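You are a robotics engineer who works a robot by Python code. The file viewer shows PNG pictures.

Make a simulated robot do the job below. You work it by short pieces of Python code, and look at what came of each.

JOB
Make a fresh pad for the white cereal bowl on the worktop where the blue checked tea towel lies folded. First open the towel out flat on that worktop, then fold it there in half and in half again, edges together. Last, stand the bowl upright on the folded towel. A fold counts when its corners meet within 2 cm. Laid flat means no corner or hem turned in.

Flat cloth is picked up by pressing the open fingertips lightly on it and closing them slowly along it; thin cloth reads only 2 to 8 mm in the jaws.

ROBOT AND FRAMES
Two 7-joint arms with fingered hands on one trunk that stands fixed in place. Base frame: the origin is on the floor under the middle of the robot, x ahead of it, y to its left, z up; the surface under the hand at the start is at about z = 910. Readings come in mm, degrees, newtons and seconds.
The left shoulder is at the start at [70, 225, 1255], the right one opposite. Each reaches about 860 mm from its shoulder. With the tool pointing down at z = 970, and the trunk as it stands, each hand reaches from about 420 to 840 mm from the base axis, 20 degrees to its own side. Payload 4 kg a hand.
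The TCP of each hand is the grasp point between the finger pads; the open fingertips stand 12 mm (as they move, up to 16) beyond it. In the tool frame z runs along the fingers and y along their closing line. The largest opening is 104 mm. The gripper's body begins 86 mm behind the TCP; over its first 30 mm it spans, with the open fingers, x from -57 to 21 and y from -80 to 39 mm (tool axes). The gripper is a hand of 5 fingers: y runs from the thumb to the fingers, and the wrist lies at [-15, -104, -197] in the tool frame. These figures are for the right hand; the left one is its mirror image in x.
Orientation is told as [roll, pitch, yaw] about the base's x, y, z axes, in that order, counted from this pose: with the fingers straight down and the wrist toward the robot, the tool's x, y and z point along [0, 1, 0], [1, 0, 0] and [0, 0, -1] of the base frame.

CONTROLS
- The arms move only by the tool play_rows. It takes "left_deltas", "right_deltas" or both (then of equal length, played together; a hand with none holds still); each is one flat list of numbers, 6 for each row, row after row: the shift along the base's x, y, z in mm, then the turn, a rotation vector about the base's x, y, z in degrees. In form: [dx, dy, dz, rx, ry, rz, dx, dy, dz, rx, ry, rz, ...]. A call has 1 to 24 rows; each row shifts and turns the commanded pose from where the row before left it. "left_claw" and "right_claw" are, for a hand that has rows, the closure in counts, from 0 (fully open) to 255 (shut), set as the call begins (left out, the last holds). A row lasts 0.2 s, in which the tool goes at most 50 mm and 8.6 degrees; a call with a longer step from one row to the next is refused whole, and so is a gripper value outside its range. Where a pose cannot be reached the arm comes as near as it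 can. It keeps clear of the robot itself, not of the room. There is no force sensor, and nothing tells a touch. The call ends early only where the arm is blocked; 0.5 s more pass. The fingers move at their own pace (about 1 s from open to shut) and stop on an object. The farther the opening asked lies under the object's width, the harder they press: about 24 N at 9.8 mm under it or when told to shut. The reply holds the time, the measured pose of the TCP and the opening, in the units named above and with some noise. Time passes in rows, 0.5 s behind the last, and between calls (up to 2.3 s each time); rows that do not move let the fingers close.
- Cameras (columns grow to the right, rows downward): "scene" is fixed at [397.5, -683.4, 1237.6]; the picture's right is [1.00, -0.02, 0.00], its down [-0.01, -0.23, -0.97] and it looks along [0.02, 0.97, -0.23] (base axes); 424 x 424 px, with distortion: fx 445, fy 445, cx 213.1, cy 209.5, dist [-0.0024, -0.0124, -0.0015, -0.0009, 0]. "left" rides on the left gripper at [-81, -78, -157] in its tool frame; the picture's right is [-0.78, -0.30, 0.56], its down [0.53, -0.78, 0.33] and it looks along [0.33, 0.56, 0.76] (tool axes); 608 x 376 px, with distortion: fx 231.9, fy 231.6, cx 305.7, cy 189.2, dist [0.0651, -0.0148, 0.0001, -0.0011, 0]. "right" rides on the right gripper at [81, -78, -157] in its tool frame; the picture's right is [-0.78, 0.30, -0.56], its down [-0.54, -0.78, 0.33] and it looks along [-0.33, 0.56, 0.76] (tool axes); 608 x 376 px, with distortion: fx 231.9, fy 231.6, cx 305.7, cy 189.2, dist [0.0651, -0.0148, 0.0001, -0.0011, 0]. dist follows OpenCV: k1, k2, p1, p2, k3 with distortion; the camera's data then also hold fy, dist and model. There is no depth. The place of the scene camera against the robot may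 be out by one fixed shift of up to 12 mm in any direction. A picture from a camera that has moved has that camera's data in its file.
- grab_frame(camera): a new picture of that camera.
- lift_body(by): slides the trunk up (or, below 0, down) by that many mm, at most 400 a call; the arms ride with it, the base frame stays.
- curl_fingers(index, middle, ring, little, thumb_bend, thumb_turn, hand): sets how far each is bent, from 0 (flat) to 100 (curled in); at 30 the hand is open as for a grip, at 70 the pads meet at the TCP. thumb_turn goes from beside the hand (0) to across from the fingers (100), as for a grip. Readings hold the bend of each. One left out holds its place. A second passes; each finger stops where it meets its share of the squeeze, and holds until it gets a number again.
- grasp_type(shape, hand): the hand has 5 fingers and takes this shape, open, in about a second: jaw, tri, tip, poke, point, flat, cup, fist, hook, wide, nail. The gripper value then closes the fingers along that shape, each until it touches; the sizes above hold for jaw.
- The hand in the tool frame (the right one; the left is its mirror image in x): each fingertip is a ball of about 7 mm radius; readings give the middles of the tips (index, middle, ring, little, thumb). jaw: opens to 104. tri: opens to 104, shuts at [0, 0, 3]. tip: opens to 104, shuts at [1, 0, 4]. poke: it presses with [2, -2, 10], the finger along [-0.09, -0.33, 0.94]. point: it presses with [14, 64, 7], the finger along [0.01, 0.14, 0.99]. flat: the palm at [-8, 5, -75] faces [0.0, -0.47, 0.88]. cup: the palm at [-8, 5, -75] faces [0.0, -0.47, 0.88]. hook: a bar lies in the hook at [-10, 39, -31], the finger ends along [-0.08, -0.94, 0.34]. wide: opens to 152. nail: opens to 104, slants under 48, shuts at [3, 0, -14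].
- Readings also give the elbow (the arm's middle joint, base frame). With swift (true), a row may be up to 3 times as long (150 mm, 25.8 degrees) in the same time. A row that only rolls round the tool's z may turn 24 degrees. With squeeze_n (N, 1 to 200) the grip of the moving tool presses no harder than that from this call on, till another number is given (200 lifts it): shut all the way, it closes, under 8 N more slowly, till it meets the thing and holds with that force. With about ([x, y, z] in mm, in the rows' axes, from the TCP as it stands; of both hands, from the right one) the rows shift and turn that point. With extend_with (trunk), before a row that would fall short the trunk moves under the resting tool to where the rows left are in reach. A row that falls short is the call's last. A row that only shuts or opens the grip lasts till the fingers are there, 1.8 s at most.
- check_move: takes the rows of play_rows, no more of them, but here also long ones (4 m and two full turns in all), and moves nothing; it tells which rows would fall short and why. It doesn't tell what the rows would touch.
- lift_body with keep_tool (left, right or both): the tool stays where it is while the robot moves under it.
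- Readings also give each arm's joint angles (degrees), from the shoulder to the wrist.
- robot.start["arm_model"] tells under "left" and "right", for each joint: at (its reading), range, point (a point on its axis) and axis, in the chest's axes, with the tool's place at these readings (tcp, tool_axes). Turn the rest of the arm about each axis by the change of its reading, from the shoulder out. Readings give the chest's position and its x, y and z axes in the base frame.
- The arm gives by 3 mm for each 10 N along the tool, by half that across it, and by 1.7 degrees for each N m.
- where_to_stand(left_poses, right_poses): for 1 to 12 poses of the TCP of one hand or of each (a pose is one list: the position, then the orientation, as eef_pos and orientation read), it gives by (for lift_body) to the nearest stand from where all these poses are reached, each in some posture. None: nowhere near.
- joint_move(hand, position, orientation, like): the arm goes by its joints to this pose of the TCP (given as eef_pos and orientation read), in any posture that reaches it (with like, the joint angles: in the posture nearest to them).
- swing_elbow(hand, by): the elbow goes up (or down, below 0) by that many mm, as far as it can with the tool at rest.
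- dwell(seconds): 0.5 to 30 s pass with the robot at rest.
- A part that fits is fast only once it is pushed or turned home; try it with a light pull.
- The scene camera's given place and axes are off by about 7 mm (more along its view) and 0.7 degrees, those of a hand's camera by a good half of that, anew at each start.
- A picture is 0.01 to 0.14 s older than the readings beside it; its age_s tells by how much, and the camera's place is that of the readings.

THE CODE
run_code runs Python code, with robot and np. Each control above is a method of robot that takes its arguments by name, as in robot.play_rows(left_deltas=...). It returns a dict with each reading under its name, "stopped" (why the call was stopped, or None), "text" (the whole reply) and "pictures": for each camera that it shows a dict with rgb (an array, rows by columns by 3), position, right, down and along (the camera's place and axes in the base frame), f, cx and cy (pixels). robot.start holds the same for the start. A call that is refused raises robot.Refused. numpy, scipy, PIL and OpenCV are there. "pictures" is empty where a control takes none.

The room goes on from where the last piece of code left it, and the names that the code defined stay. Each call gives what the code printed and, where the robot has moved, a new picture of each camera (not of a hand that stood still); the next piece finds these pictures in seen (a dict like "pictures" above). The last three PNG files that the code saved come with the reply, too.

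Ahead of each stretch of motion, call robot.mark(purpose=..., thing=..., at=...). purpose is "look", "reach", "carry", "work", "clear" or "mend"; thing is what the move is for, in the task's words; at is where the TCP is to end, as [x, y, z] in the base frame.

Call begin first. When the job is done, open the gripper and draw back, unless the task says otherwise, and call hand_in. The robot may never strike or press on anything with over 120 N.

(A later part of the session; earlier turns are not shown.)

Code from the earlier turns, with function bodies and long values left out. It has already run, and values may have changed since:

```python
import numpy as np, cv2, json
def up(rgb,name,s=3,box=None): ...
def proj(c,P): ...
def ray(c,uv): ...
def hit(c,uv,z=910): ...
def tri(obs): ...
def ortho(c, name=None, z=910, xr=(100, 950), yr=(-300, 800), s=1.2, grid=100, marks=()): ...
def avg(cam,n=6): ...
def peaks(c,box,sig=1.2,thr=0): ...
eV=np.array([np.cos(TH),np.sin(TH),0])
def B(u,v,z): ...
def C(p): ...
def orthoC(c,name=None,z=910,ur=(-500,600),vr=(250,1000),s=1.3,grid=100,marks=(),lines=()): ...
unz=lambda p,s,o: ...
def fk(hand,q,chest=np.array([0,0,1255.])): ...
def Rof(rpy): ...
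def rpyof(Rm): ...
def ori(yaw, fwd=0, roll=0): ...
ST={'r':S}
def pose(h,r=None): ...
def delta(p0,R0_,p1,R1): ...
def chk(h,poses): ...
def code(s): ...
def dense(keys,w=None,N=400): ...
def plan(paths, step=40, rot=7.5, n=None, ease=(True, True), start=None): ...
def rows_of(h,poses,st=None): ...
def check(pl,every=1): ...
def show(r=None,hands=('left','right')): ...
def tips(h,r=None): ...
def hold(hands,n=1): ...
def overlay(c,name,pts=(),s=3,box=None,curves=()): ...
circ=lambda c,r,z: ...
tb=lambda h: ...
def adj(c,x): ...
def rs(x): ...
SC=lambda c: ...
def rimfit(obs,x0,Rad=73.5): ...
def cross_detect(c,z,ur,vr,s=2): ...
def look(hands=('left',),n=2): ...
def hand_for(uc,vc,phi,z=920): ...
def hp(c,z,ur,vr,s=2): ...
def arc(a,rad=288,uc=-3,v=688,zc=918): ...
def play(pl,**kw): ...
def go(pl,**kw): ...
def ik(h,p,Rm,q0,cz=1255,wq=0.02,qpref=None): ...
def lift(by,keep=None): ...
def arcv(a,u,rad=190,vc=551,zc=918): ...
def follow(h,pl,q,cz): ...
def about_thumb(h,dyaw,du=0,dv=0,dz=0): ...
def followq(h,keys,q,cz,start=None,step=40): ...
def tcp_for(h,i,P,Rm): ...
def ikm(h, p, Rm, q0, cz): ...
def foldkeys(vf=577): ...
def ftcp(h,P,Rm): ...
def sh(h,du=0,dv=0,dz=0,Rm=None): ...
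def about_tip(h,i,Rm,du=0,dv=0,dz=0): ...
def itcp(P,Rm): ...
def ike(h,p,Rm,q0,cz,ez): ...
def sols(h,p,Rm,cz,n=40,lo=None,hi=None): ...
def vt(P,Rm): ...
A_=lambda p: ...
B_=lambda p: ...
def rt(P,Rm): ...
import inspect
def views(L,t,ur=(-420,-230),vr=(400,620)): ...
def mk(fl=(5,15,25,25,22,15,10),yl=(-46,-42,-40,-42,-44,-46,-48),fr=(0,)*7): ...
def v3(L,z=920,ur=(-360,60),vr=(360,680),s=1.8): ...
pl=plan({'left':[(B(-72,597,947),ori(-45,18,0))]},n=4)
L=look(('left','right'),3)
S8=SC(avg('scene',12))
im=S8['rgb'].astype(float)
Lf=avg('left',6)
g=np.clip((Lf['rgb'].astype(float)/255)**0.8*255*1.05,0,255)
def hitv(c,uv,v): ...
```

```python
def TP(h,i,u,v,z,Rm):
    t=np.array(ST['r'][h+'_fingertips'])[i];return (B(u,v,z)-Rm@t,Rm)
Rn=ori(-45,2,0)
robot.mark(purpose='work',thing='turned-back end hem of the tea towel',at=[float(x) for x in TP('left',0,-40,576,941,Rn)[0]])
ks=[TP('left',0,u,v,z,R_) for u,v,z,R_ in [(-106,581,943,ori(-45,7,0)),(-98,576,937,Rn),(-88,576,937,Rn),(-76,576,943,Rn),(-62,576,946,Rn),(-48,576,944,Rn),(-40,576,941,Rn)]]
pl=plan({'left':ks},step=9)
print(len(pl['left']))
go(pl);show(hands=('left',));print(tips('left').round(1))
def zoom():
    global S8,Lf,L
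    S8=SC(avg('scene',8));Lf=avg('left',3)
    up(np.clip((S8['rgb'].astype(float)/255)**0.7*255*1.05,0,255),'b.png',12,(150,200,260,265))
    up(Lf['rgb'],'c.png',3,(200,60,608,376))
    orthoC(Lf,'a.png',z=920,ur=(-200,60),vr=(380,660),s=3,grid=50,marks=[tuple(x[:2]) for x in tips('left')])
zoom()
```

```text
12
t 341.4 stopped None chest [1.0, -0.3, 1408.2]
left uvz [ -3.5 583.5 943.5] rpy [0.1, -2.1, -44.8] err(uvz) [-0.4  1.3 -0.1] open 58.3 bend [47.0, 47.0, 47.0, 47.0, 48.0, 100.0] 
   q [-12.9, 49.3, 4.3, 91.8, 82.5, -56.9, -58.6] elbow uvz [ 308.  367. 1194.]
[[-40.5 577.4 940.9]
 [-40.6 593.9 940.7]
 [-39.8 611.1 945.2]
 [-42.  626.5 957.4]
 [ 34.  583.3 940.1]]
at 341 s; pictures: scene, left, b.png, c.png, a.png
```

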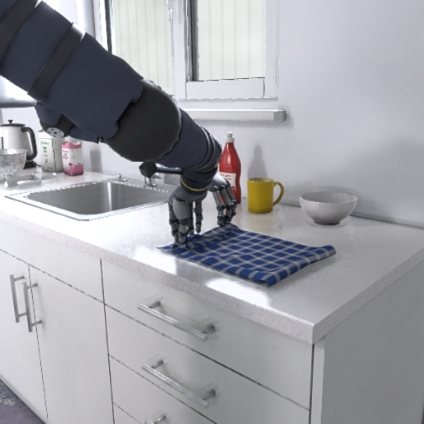

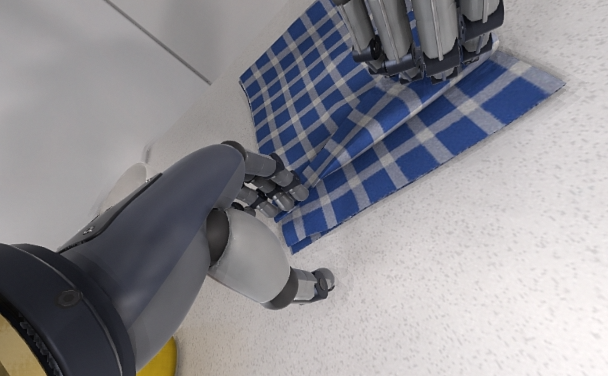

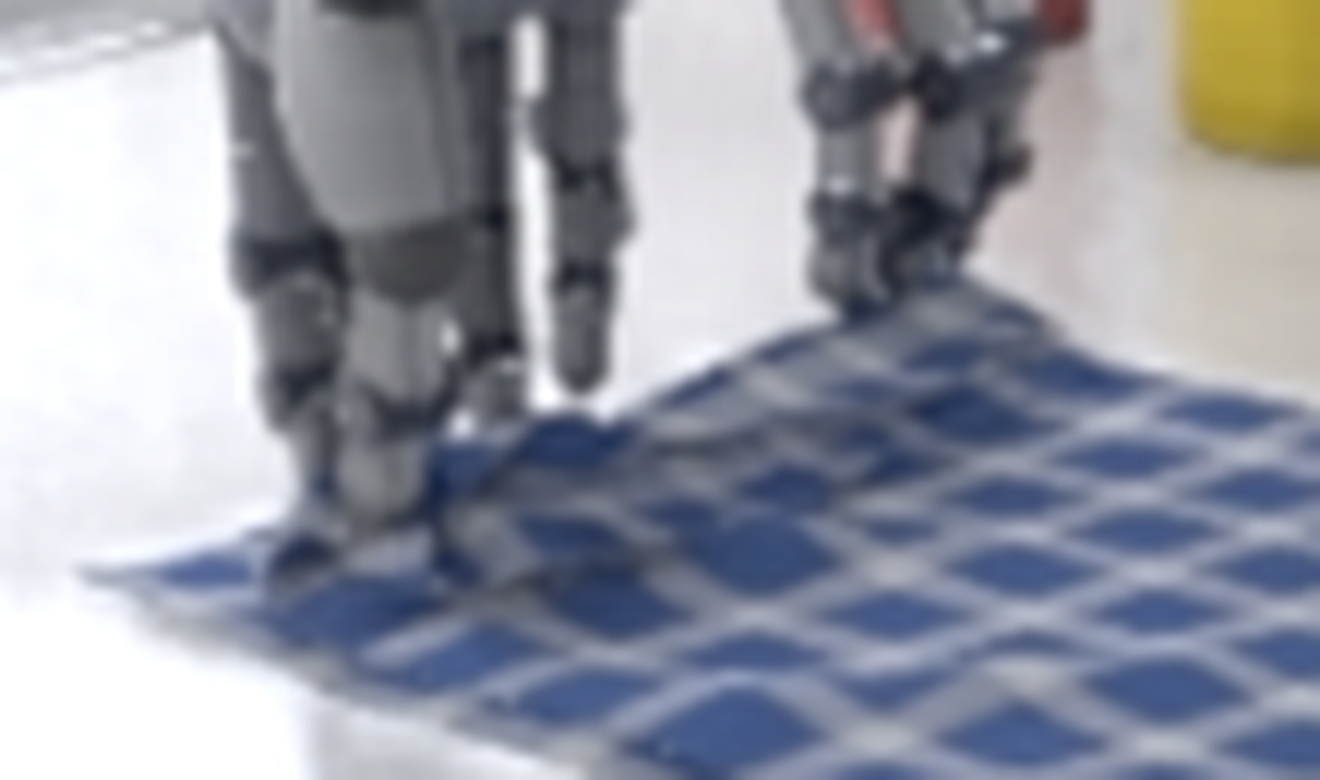

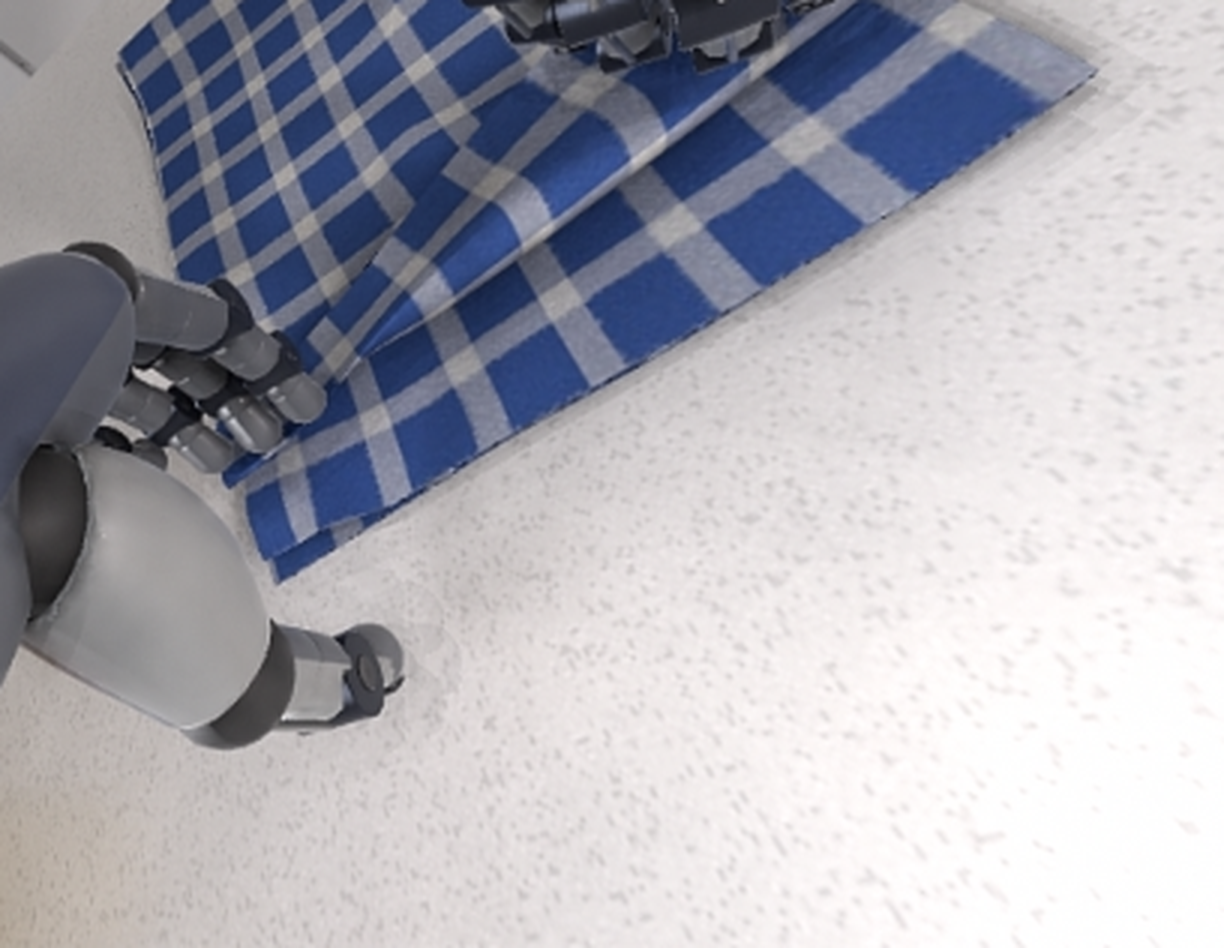

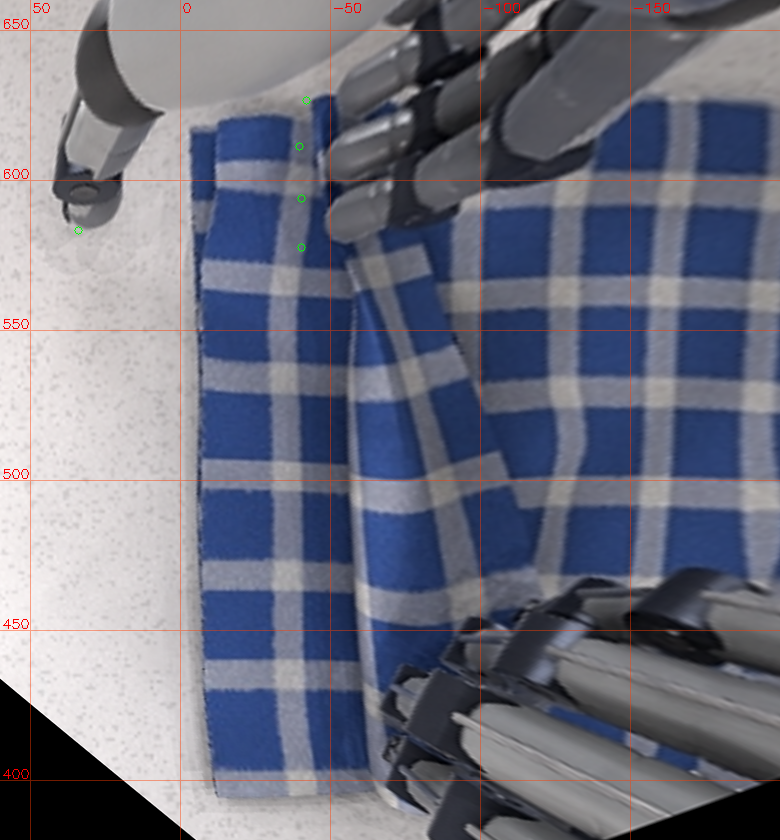

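```python
ks=[TP('left',0,u,v,z,Rn) for u,v,z in [(-42,575,955),(-70,560,962),(-108,545,948)]]
pl=plan({'left':ks},step=18)
go(pl);show(hands=('left',));print(tips('left').round(1))
zoom()
up(np.clip((Lf['rgb'].astype(float)/255)**0.8*255*1.05,0,255),'c.png',6,(240,120,470,310))
```

```text
t 343.3 stopped None chest [0.9, -0.3, 1408.2]
left uvz [-70.5 550.1 948.6] rpy [0.0, -2.1, -44.8] err(uvz) [ 0.6 -1.1 -2. ] open 58.3 bend [47.0, 47.0, 47.0, 47.0, 48.0, 100.0] 
   q [-6.5, 46.0, -4.1, 98.2, 71.5, -56.1, -45.1] elbow uvz [ 281.  370. 1176.]
[[-107.4  544.   946.1]
 [-107.6  560.5  945.8]
 [-106.8  577.7  950.2]
 [-109.   593.1  962.4]
 [ -33.   549.8  945.2]]
at 343 s; pictures: scene, left, b.png, a.png, c.png
```

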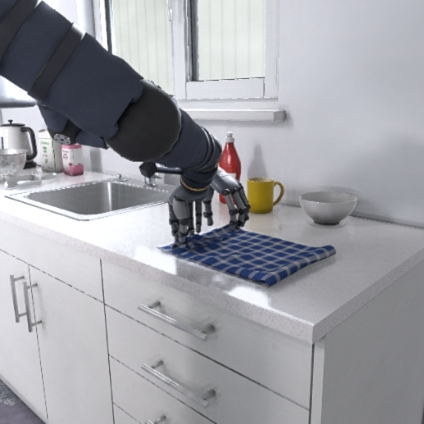

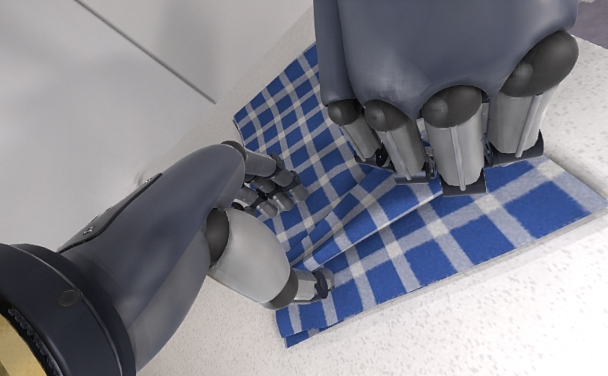

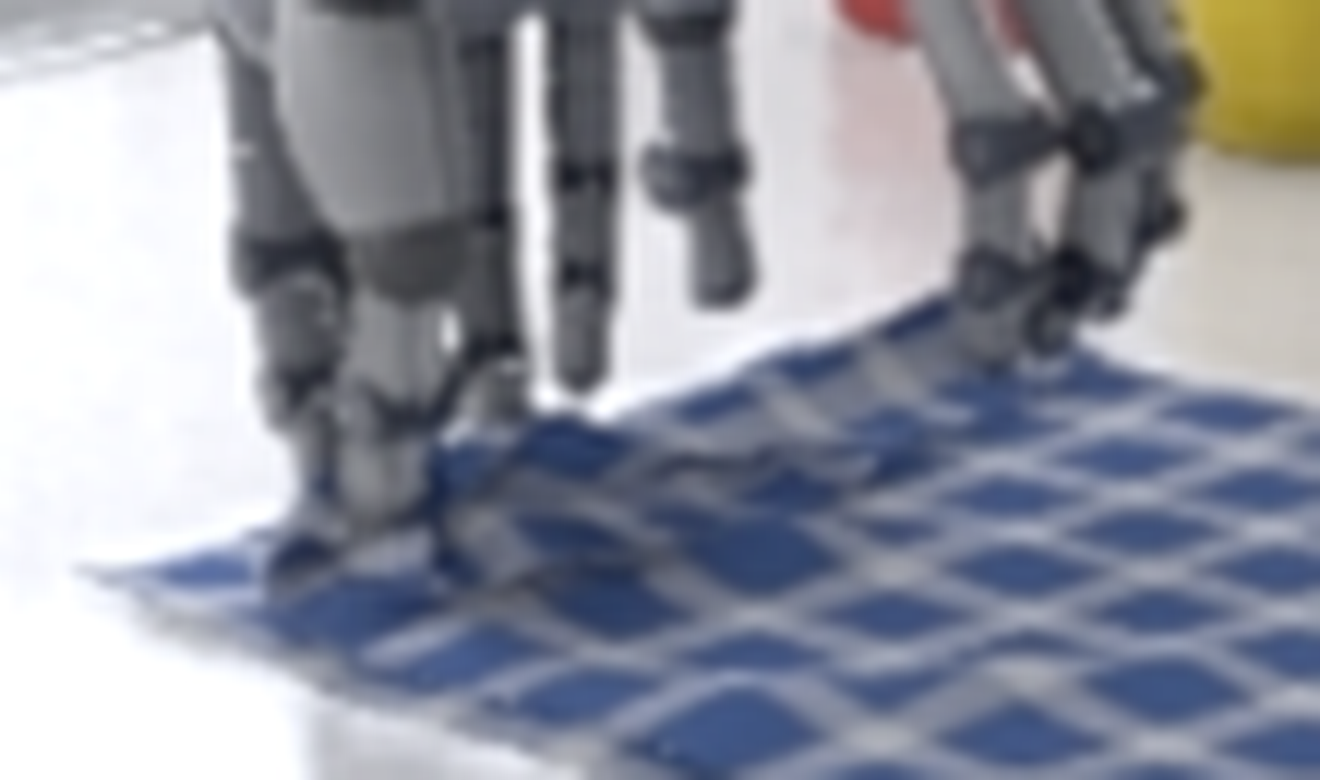

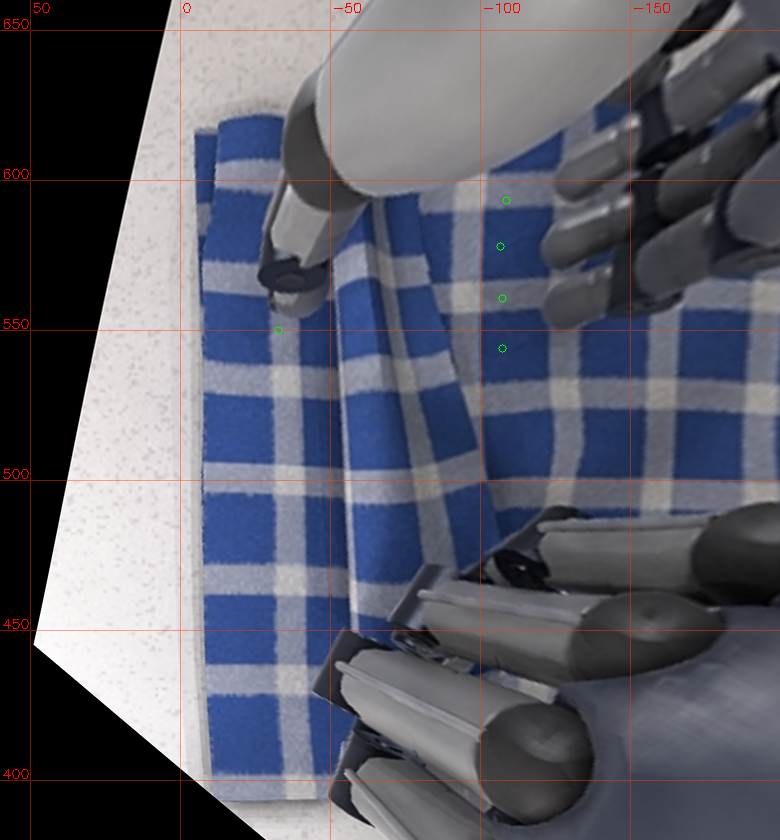

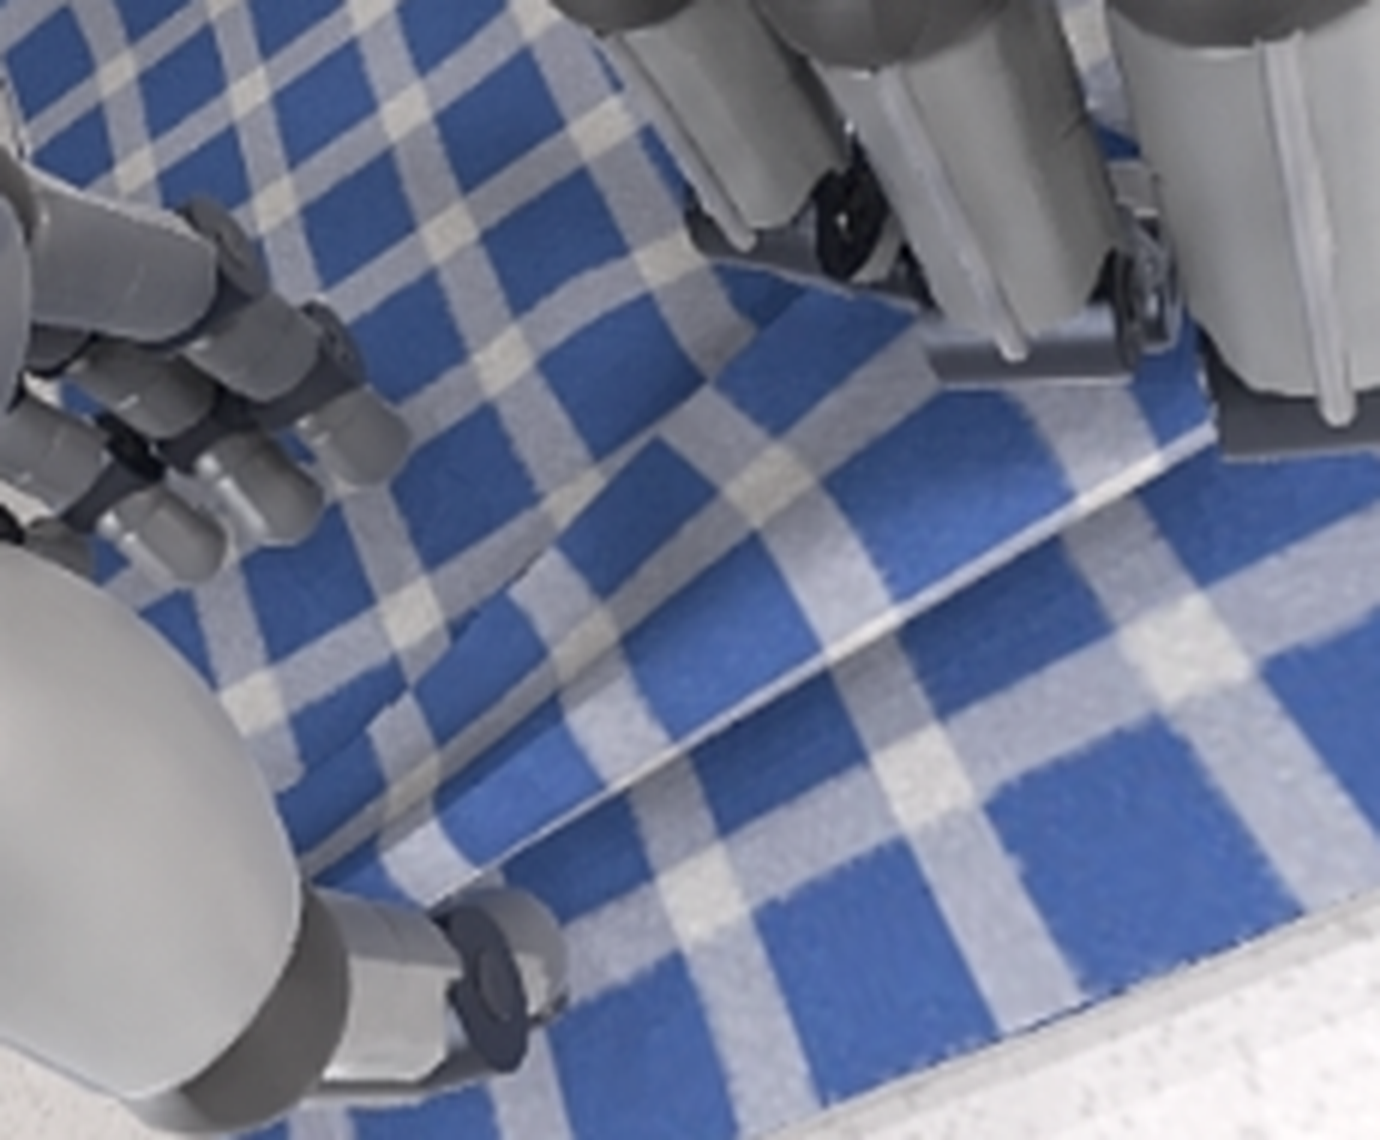

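```python
pl=plan({'right':[(B(-88,424,982),ori(110,0,0))]},step=14)
go(pl);show();print(tips('left').round(1))
zoom()
up(np.clip((Lf['rgb'].astype(float)/255)**0.8*255*1.05,0,255),'c.png',6,(240,120,470,310))
Rf=avg('right',3);up(Rf['rgb'],'a.png',5,(230,160,450,376))
```

```text
t 344.6 stopped None chest [0.9, -0.6, 1408.5]
left uvz [-70.5 550.3 948.6] rpy [0.1, -2.1, -44.8] err(uvz) [ 0.6 -0.9 -2. ] open 58.3 bend [47.0, 47.0, 47.0, 47.0, 48.0, 100.0] 
   q [-6.5, 46.0, -4.1, 98.1, 71.5, -56.0, -45.3] elbow uvz [ 281.  370. 1176.]
right uvz [-89.  423.8 982.1] rpy [0.1, 0.0, 109.7] err(uvz) [-1.  -0.2  0.1] open 11.1 bend [69.0, 69.0, 70.0, 70.0, 66.0, 100.0] 
   q [56.8, -8.8, -90.9, 68.4, 80.2, -51.5, -39.3] elbow uvz [-348.  131. 1231.]
[[-107.4  544.3  946. ]
 [-107.6  560.8  945.8]
 [-106.8  578.   950.3]
 [-109.   593.4  962.5]
 [ -33.   550.1  945.2]]
at 345 s; pictures: scene, right, b.png, c.png, a.png
```

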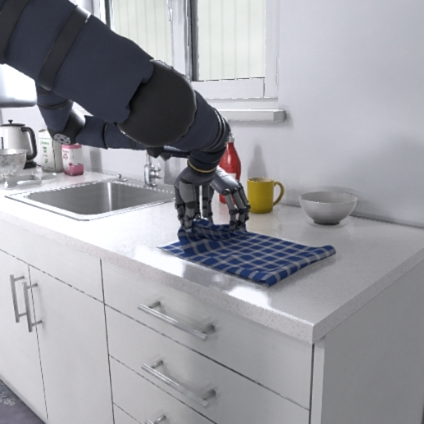

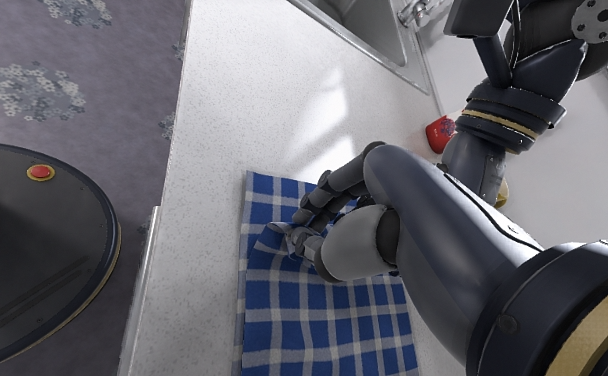

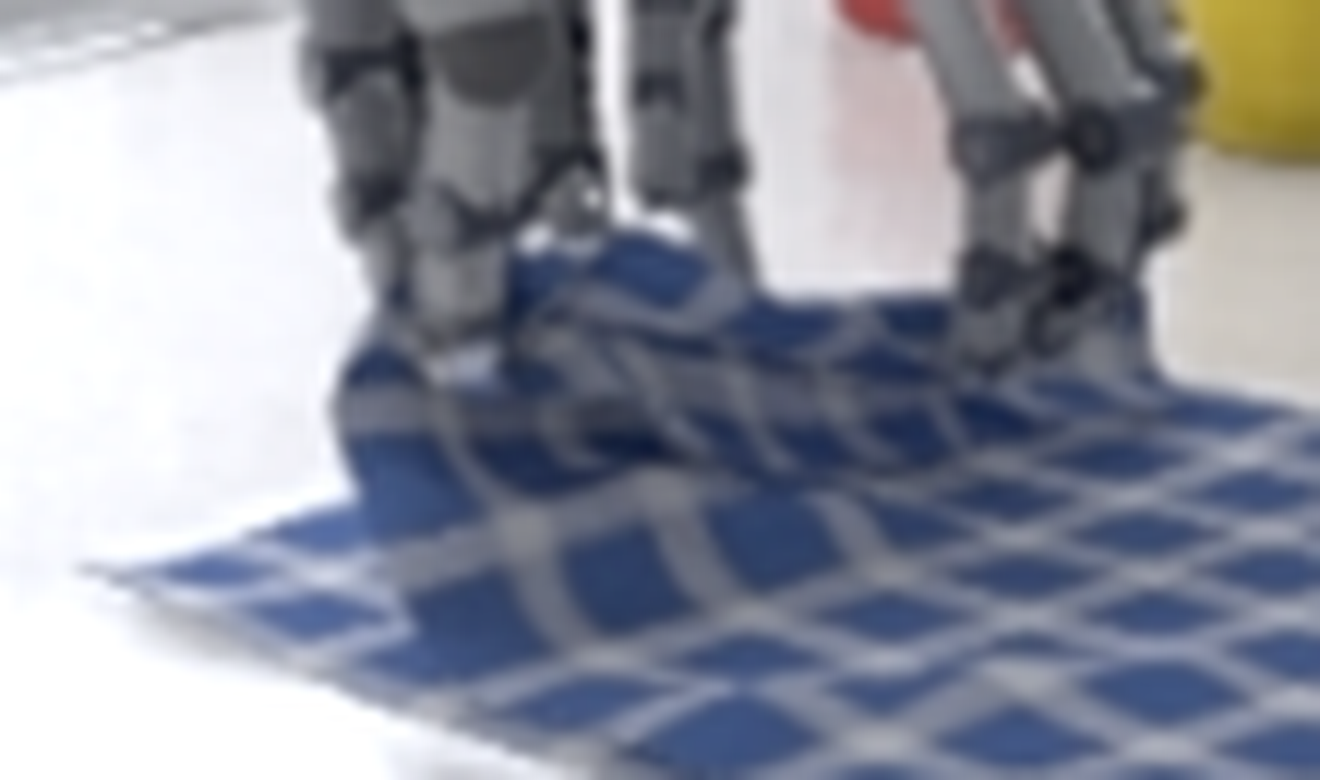

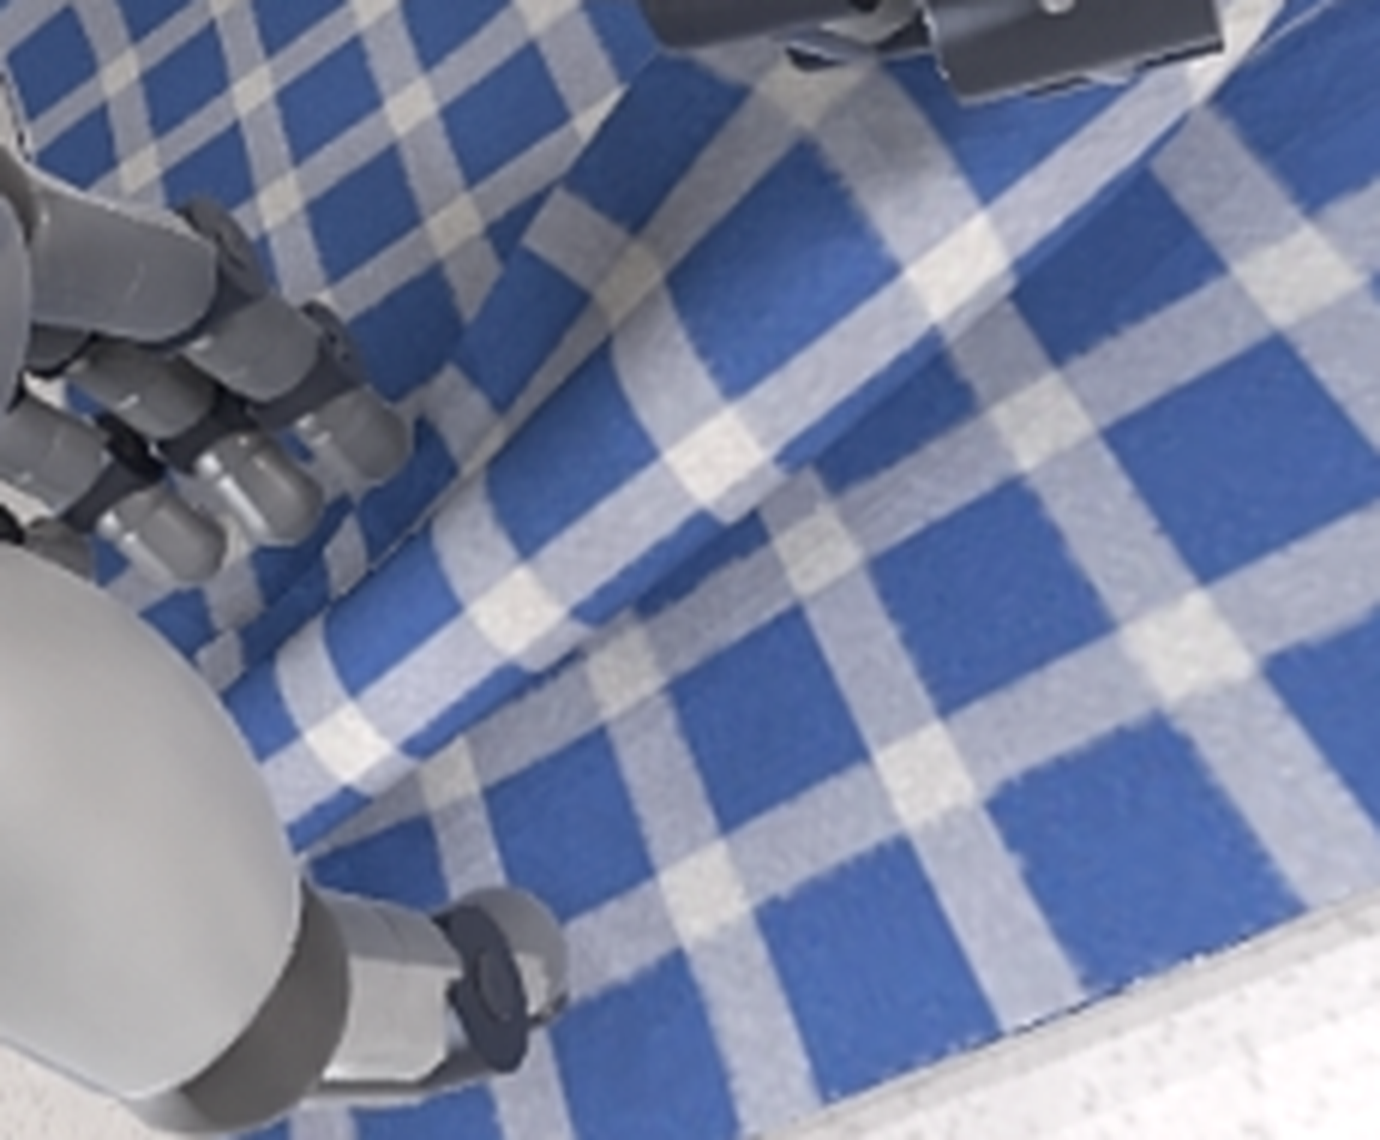

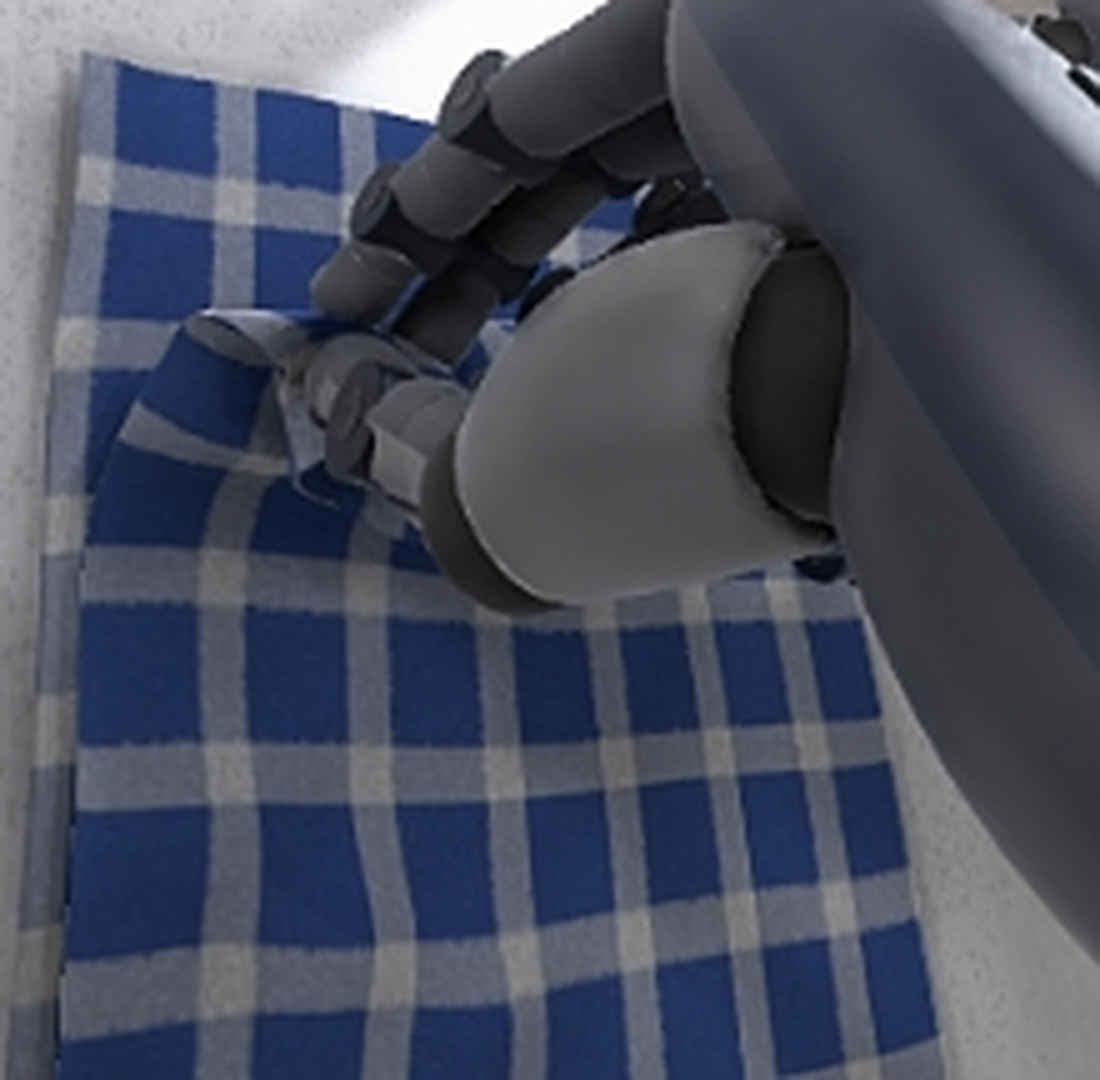

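```python
pl=plan({'left':[(B(-72,565,968),ori(-45,0,0)),(B(-105,584,968),ori(-45,-10,0)),(B(-132,590,952),ori(-45,-18,0))],
         'right':[(B(-80,422,962),ori(110,0,0)),(B(-72,420,948),ori(110,0,0)),(B(-67,420,941),ori(110,0,0))]},step=16)
go(pl,left_claw=192);show();print(tips('left').round(1))
zoom()
up(np.clip((Lf['rgb'].astype(float)/255)**0.8*255*1.05,0,255),'c.png',4,(240,90,560,376))
```

```text
t 346.9 stopped None chest [1.0, -0.3, 1408.5]
left uvz [-131.8  590.7  952. ] rpy [0.1, 18.0, -45.1] err(uvz) [0.2 0.7 0. ] open 25.8 bend [61.0, 60.0, 60.0, 60.0, 61.0, 100.0] 
   q [23.2, 39.0, -24.5, 83.8, 53.3, -76.0, -31.5] elbow uvz [ 166.  434. 1174.]
right uvz [-68.5 419.2 940.9] rpy [0.1, 0.1, 109.8] err(uvz) [-1.5 -0.8 -0.1] open 11.1 bend [69.0, 69.0, 70.0, 70.0, 66.0, 100.0] 
   q [52.1, -11.9, -92.7, 62.5, 78.4, -48.3, -42.1] elbow uvz [-325.  129. 1211.]
[[-149.6  584.7  942.4]
 [-150.   601.2  942.1]
 [-151.4  619.2  945.8]
 [-157.   632.9  956.3]
 [-110.9  591.3  956. ]]
at 347 s; pictures: scene, right, left, b.png, a.png, c.png
```

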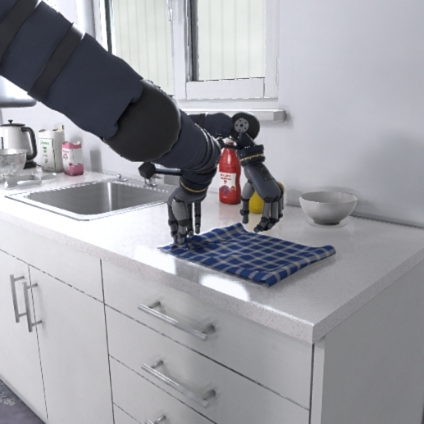

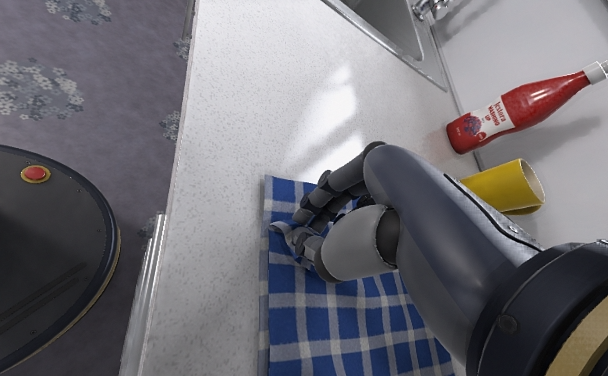

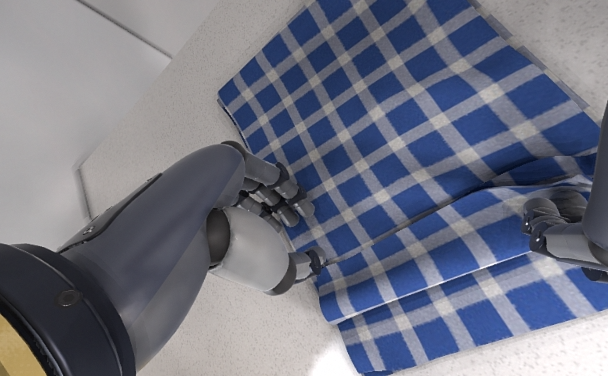

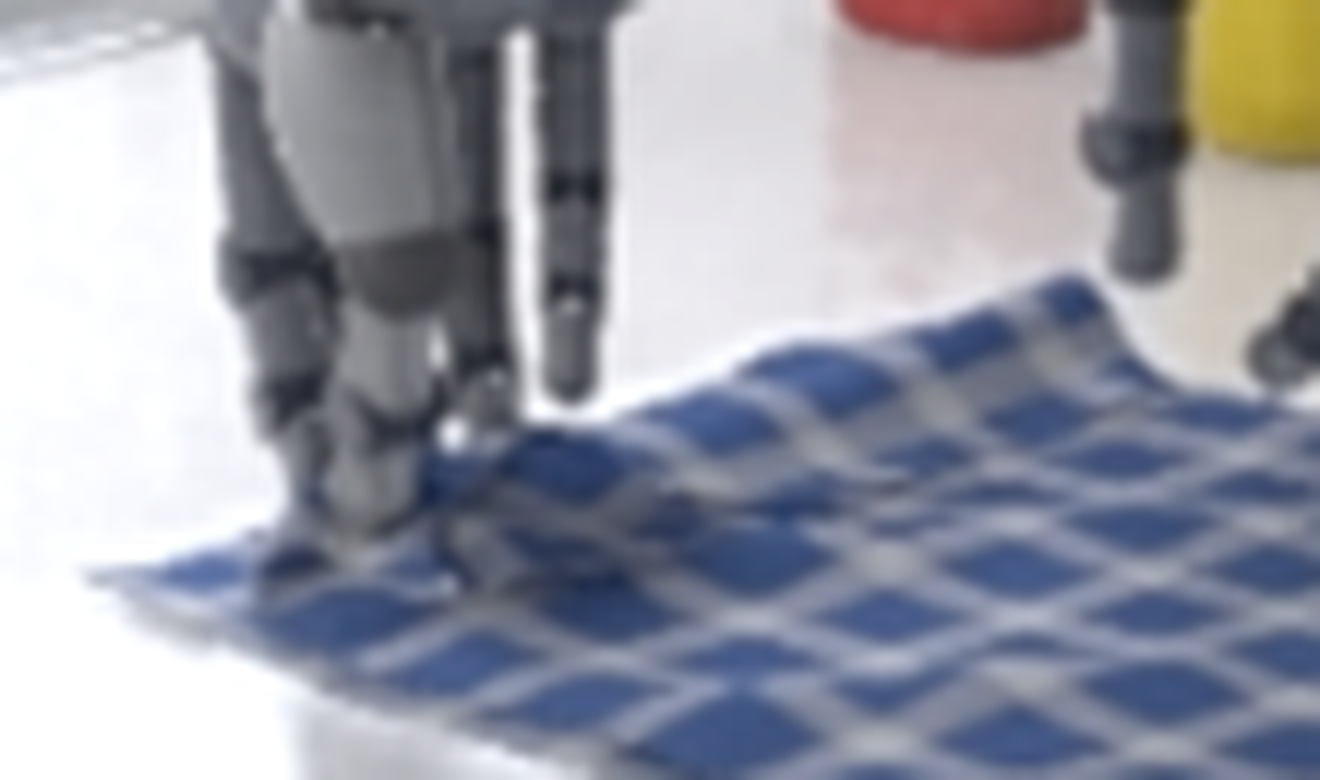

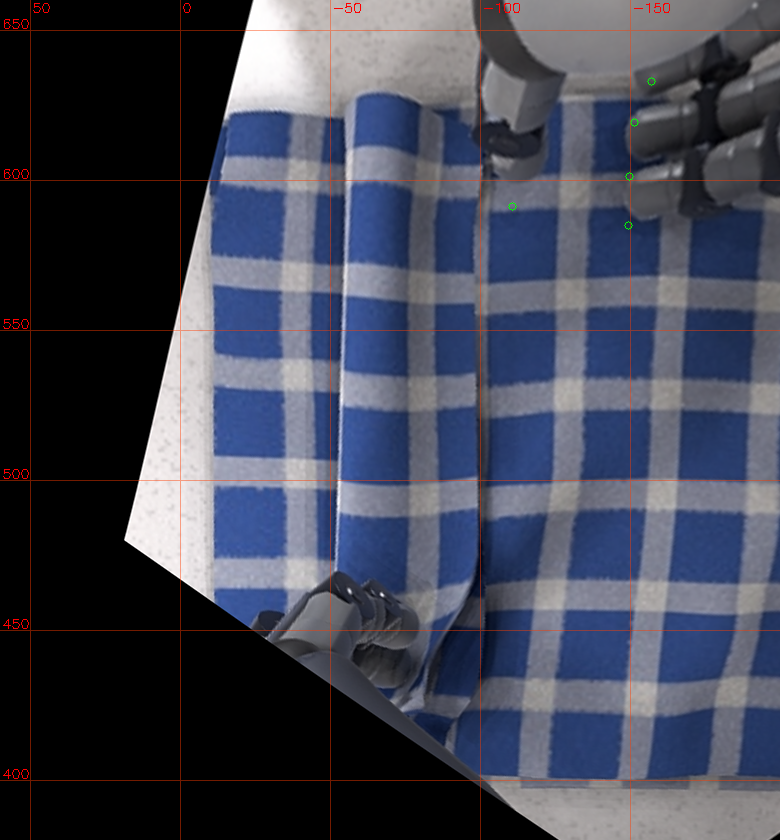

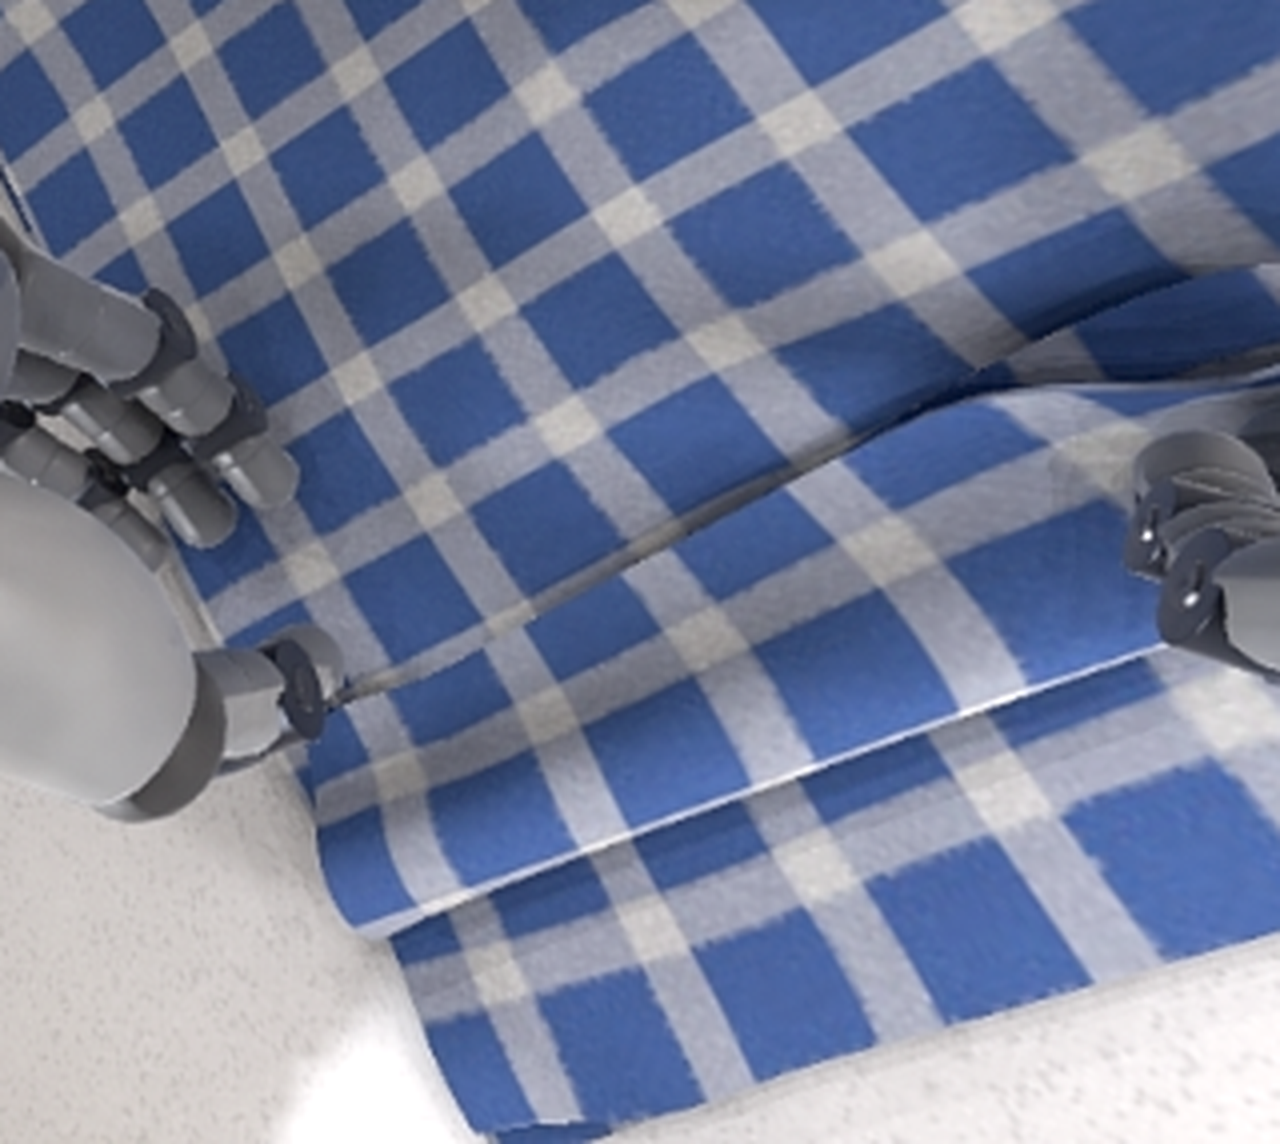

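```python
ks=[TP('left',4,u,589,z,ori(-45,f,0)) for u,z,f in [(-98,943,-15),(-85,940.5,-14),(-66,941.5,-16),(-46,941,-20)]]
pl=plan({'left':ks},step=9)
go(pl);show(hands=('left',));print(tips('left').round(1))
zoom()
up(np.clip((Lf['rgb'].astype(float)/255)**0.8*255*1.05,0,255),'c.png',6,(250,150,450,340))
```

```text
t 349.1 stopped None chest [0.7, -0.3, 1408.5]
left uvz [-67.  590.6 935.3] rpy [-0.2, 20.0, -45.1] err(uvz) [-0.3  2.1 -1. ] open 25.8 bend [61.0, 60.0, 60.0, 60.0, 61.0, 100.0] 
   q [14.8, 45.4, -21.1, 87.0, 56.8, -73.3, -34.2] elbow uvz [ 219.  427. 1183.]
[[-84.5 584.5 925.1]
 [-84.8 601.  924.8]
 [-86.3 619.  928.3]
 [-92.3 632.8 938.5]
 [-46.3 591.1 940. ]]
at 349 s; pictures: scene, left, b.png, a.png, c.png
```

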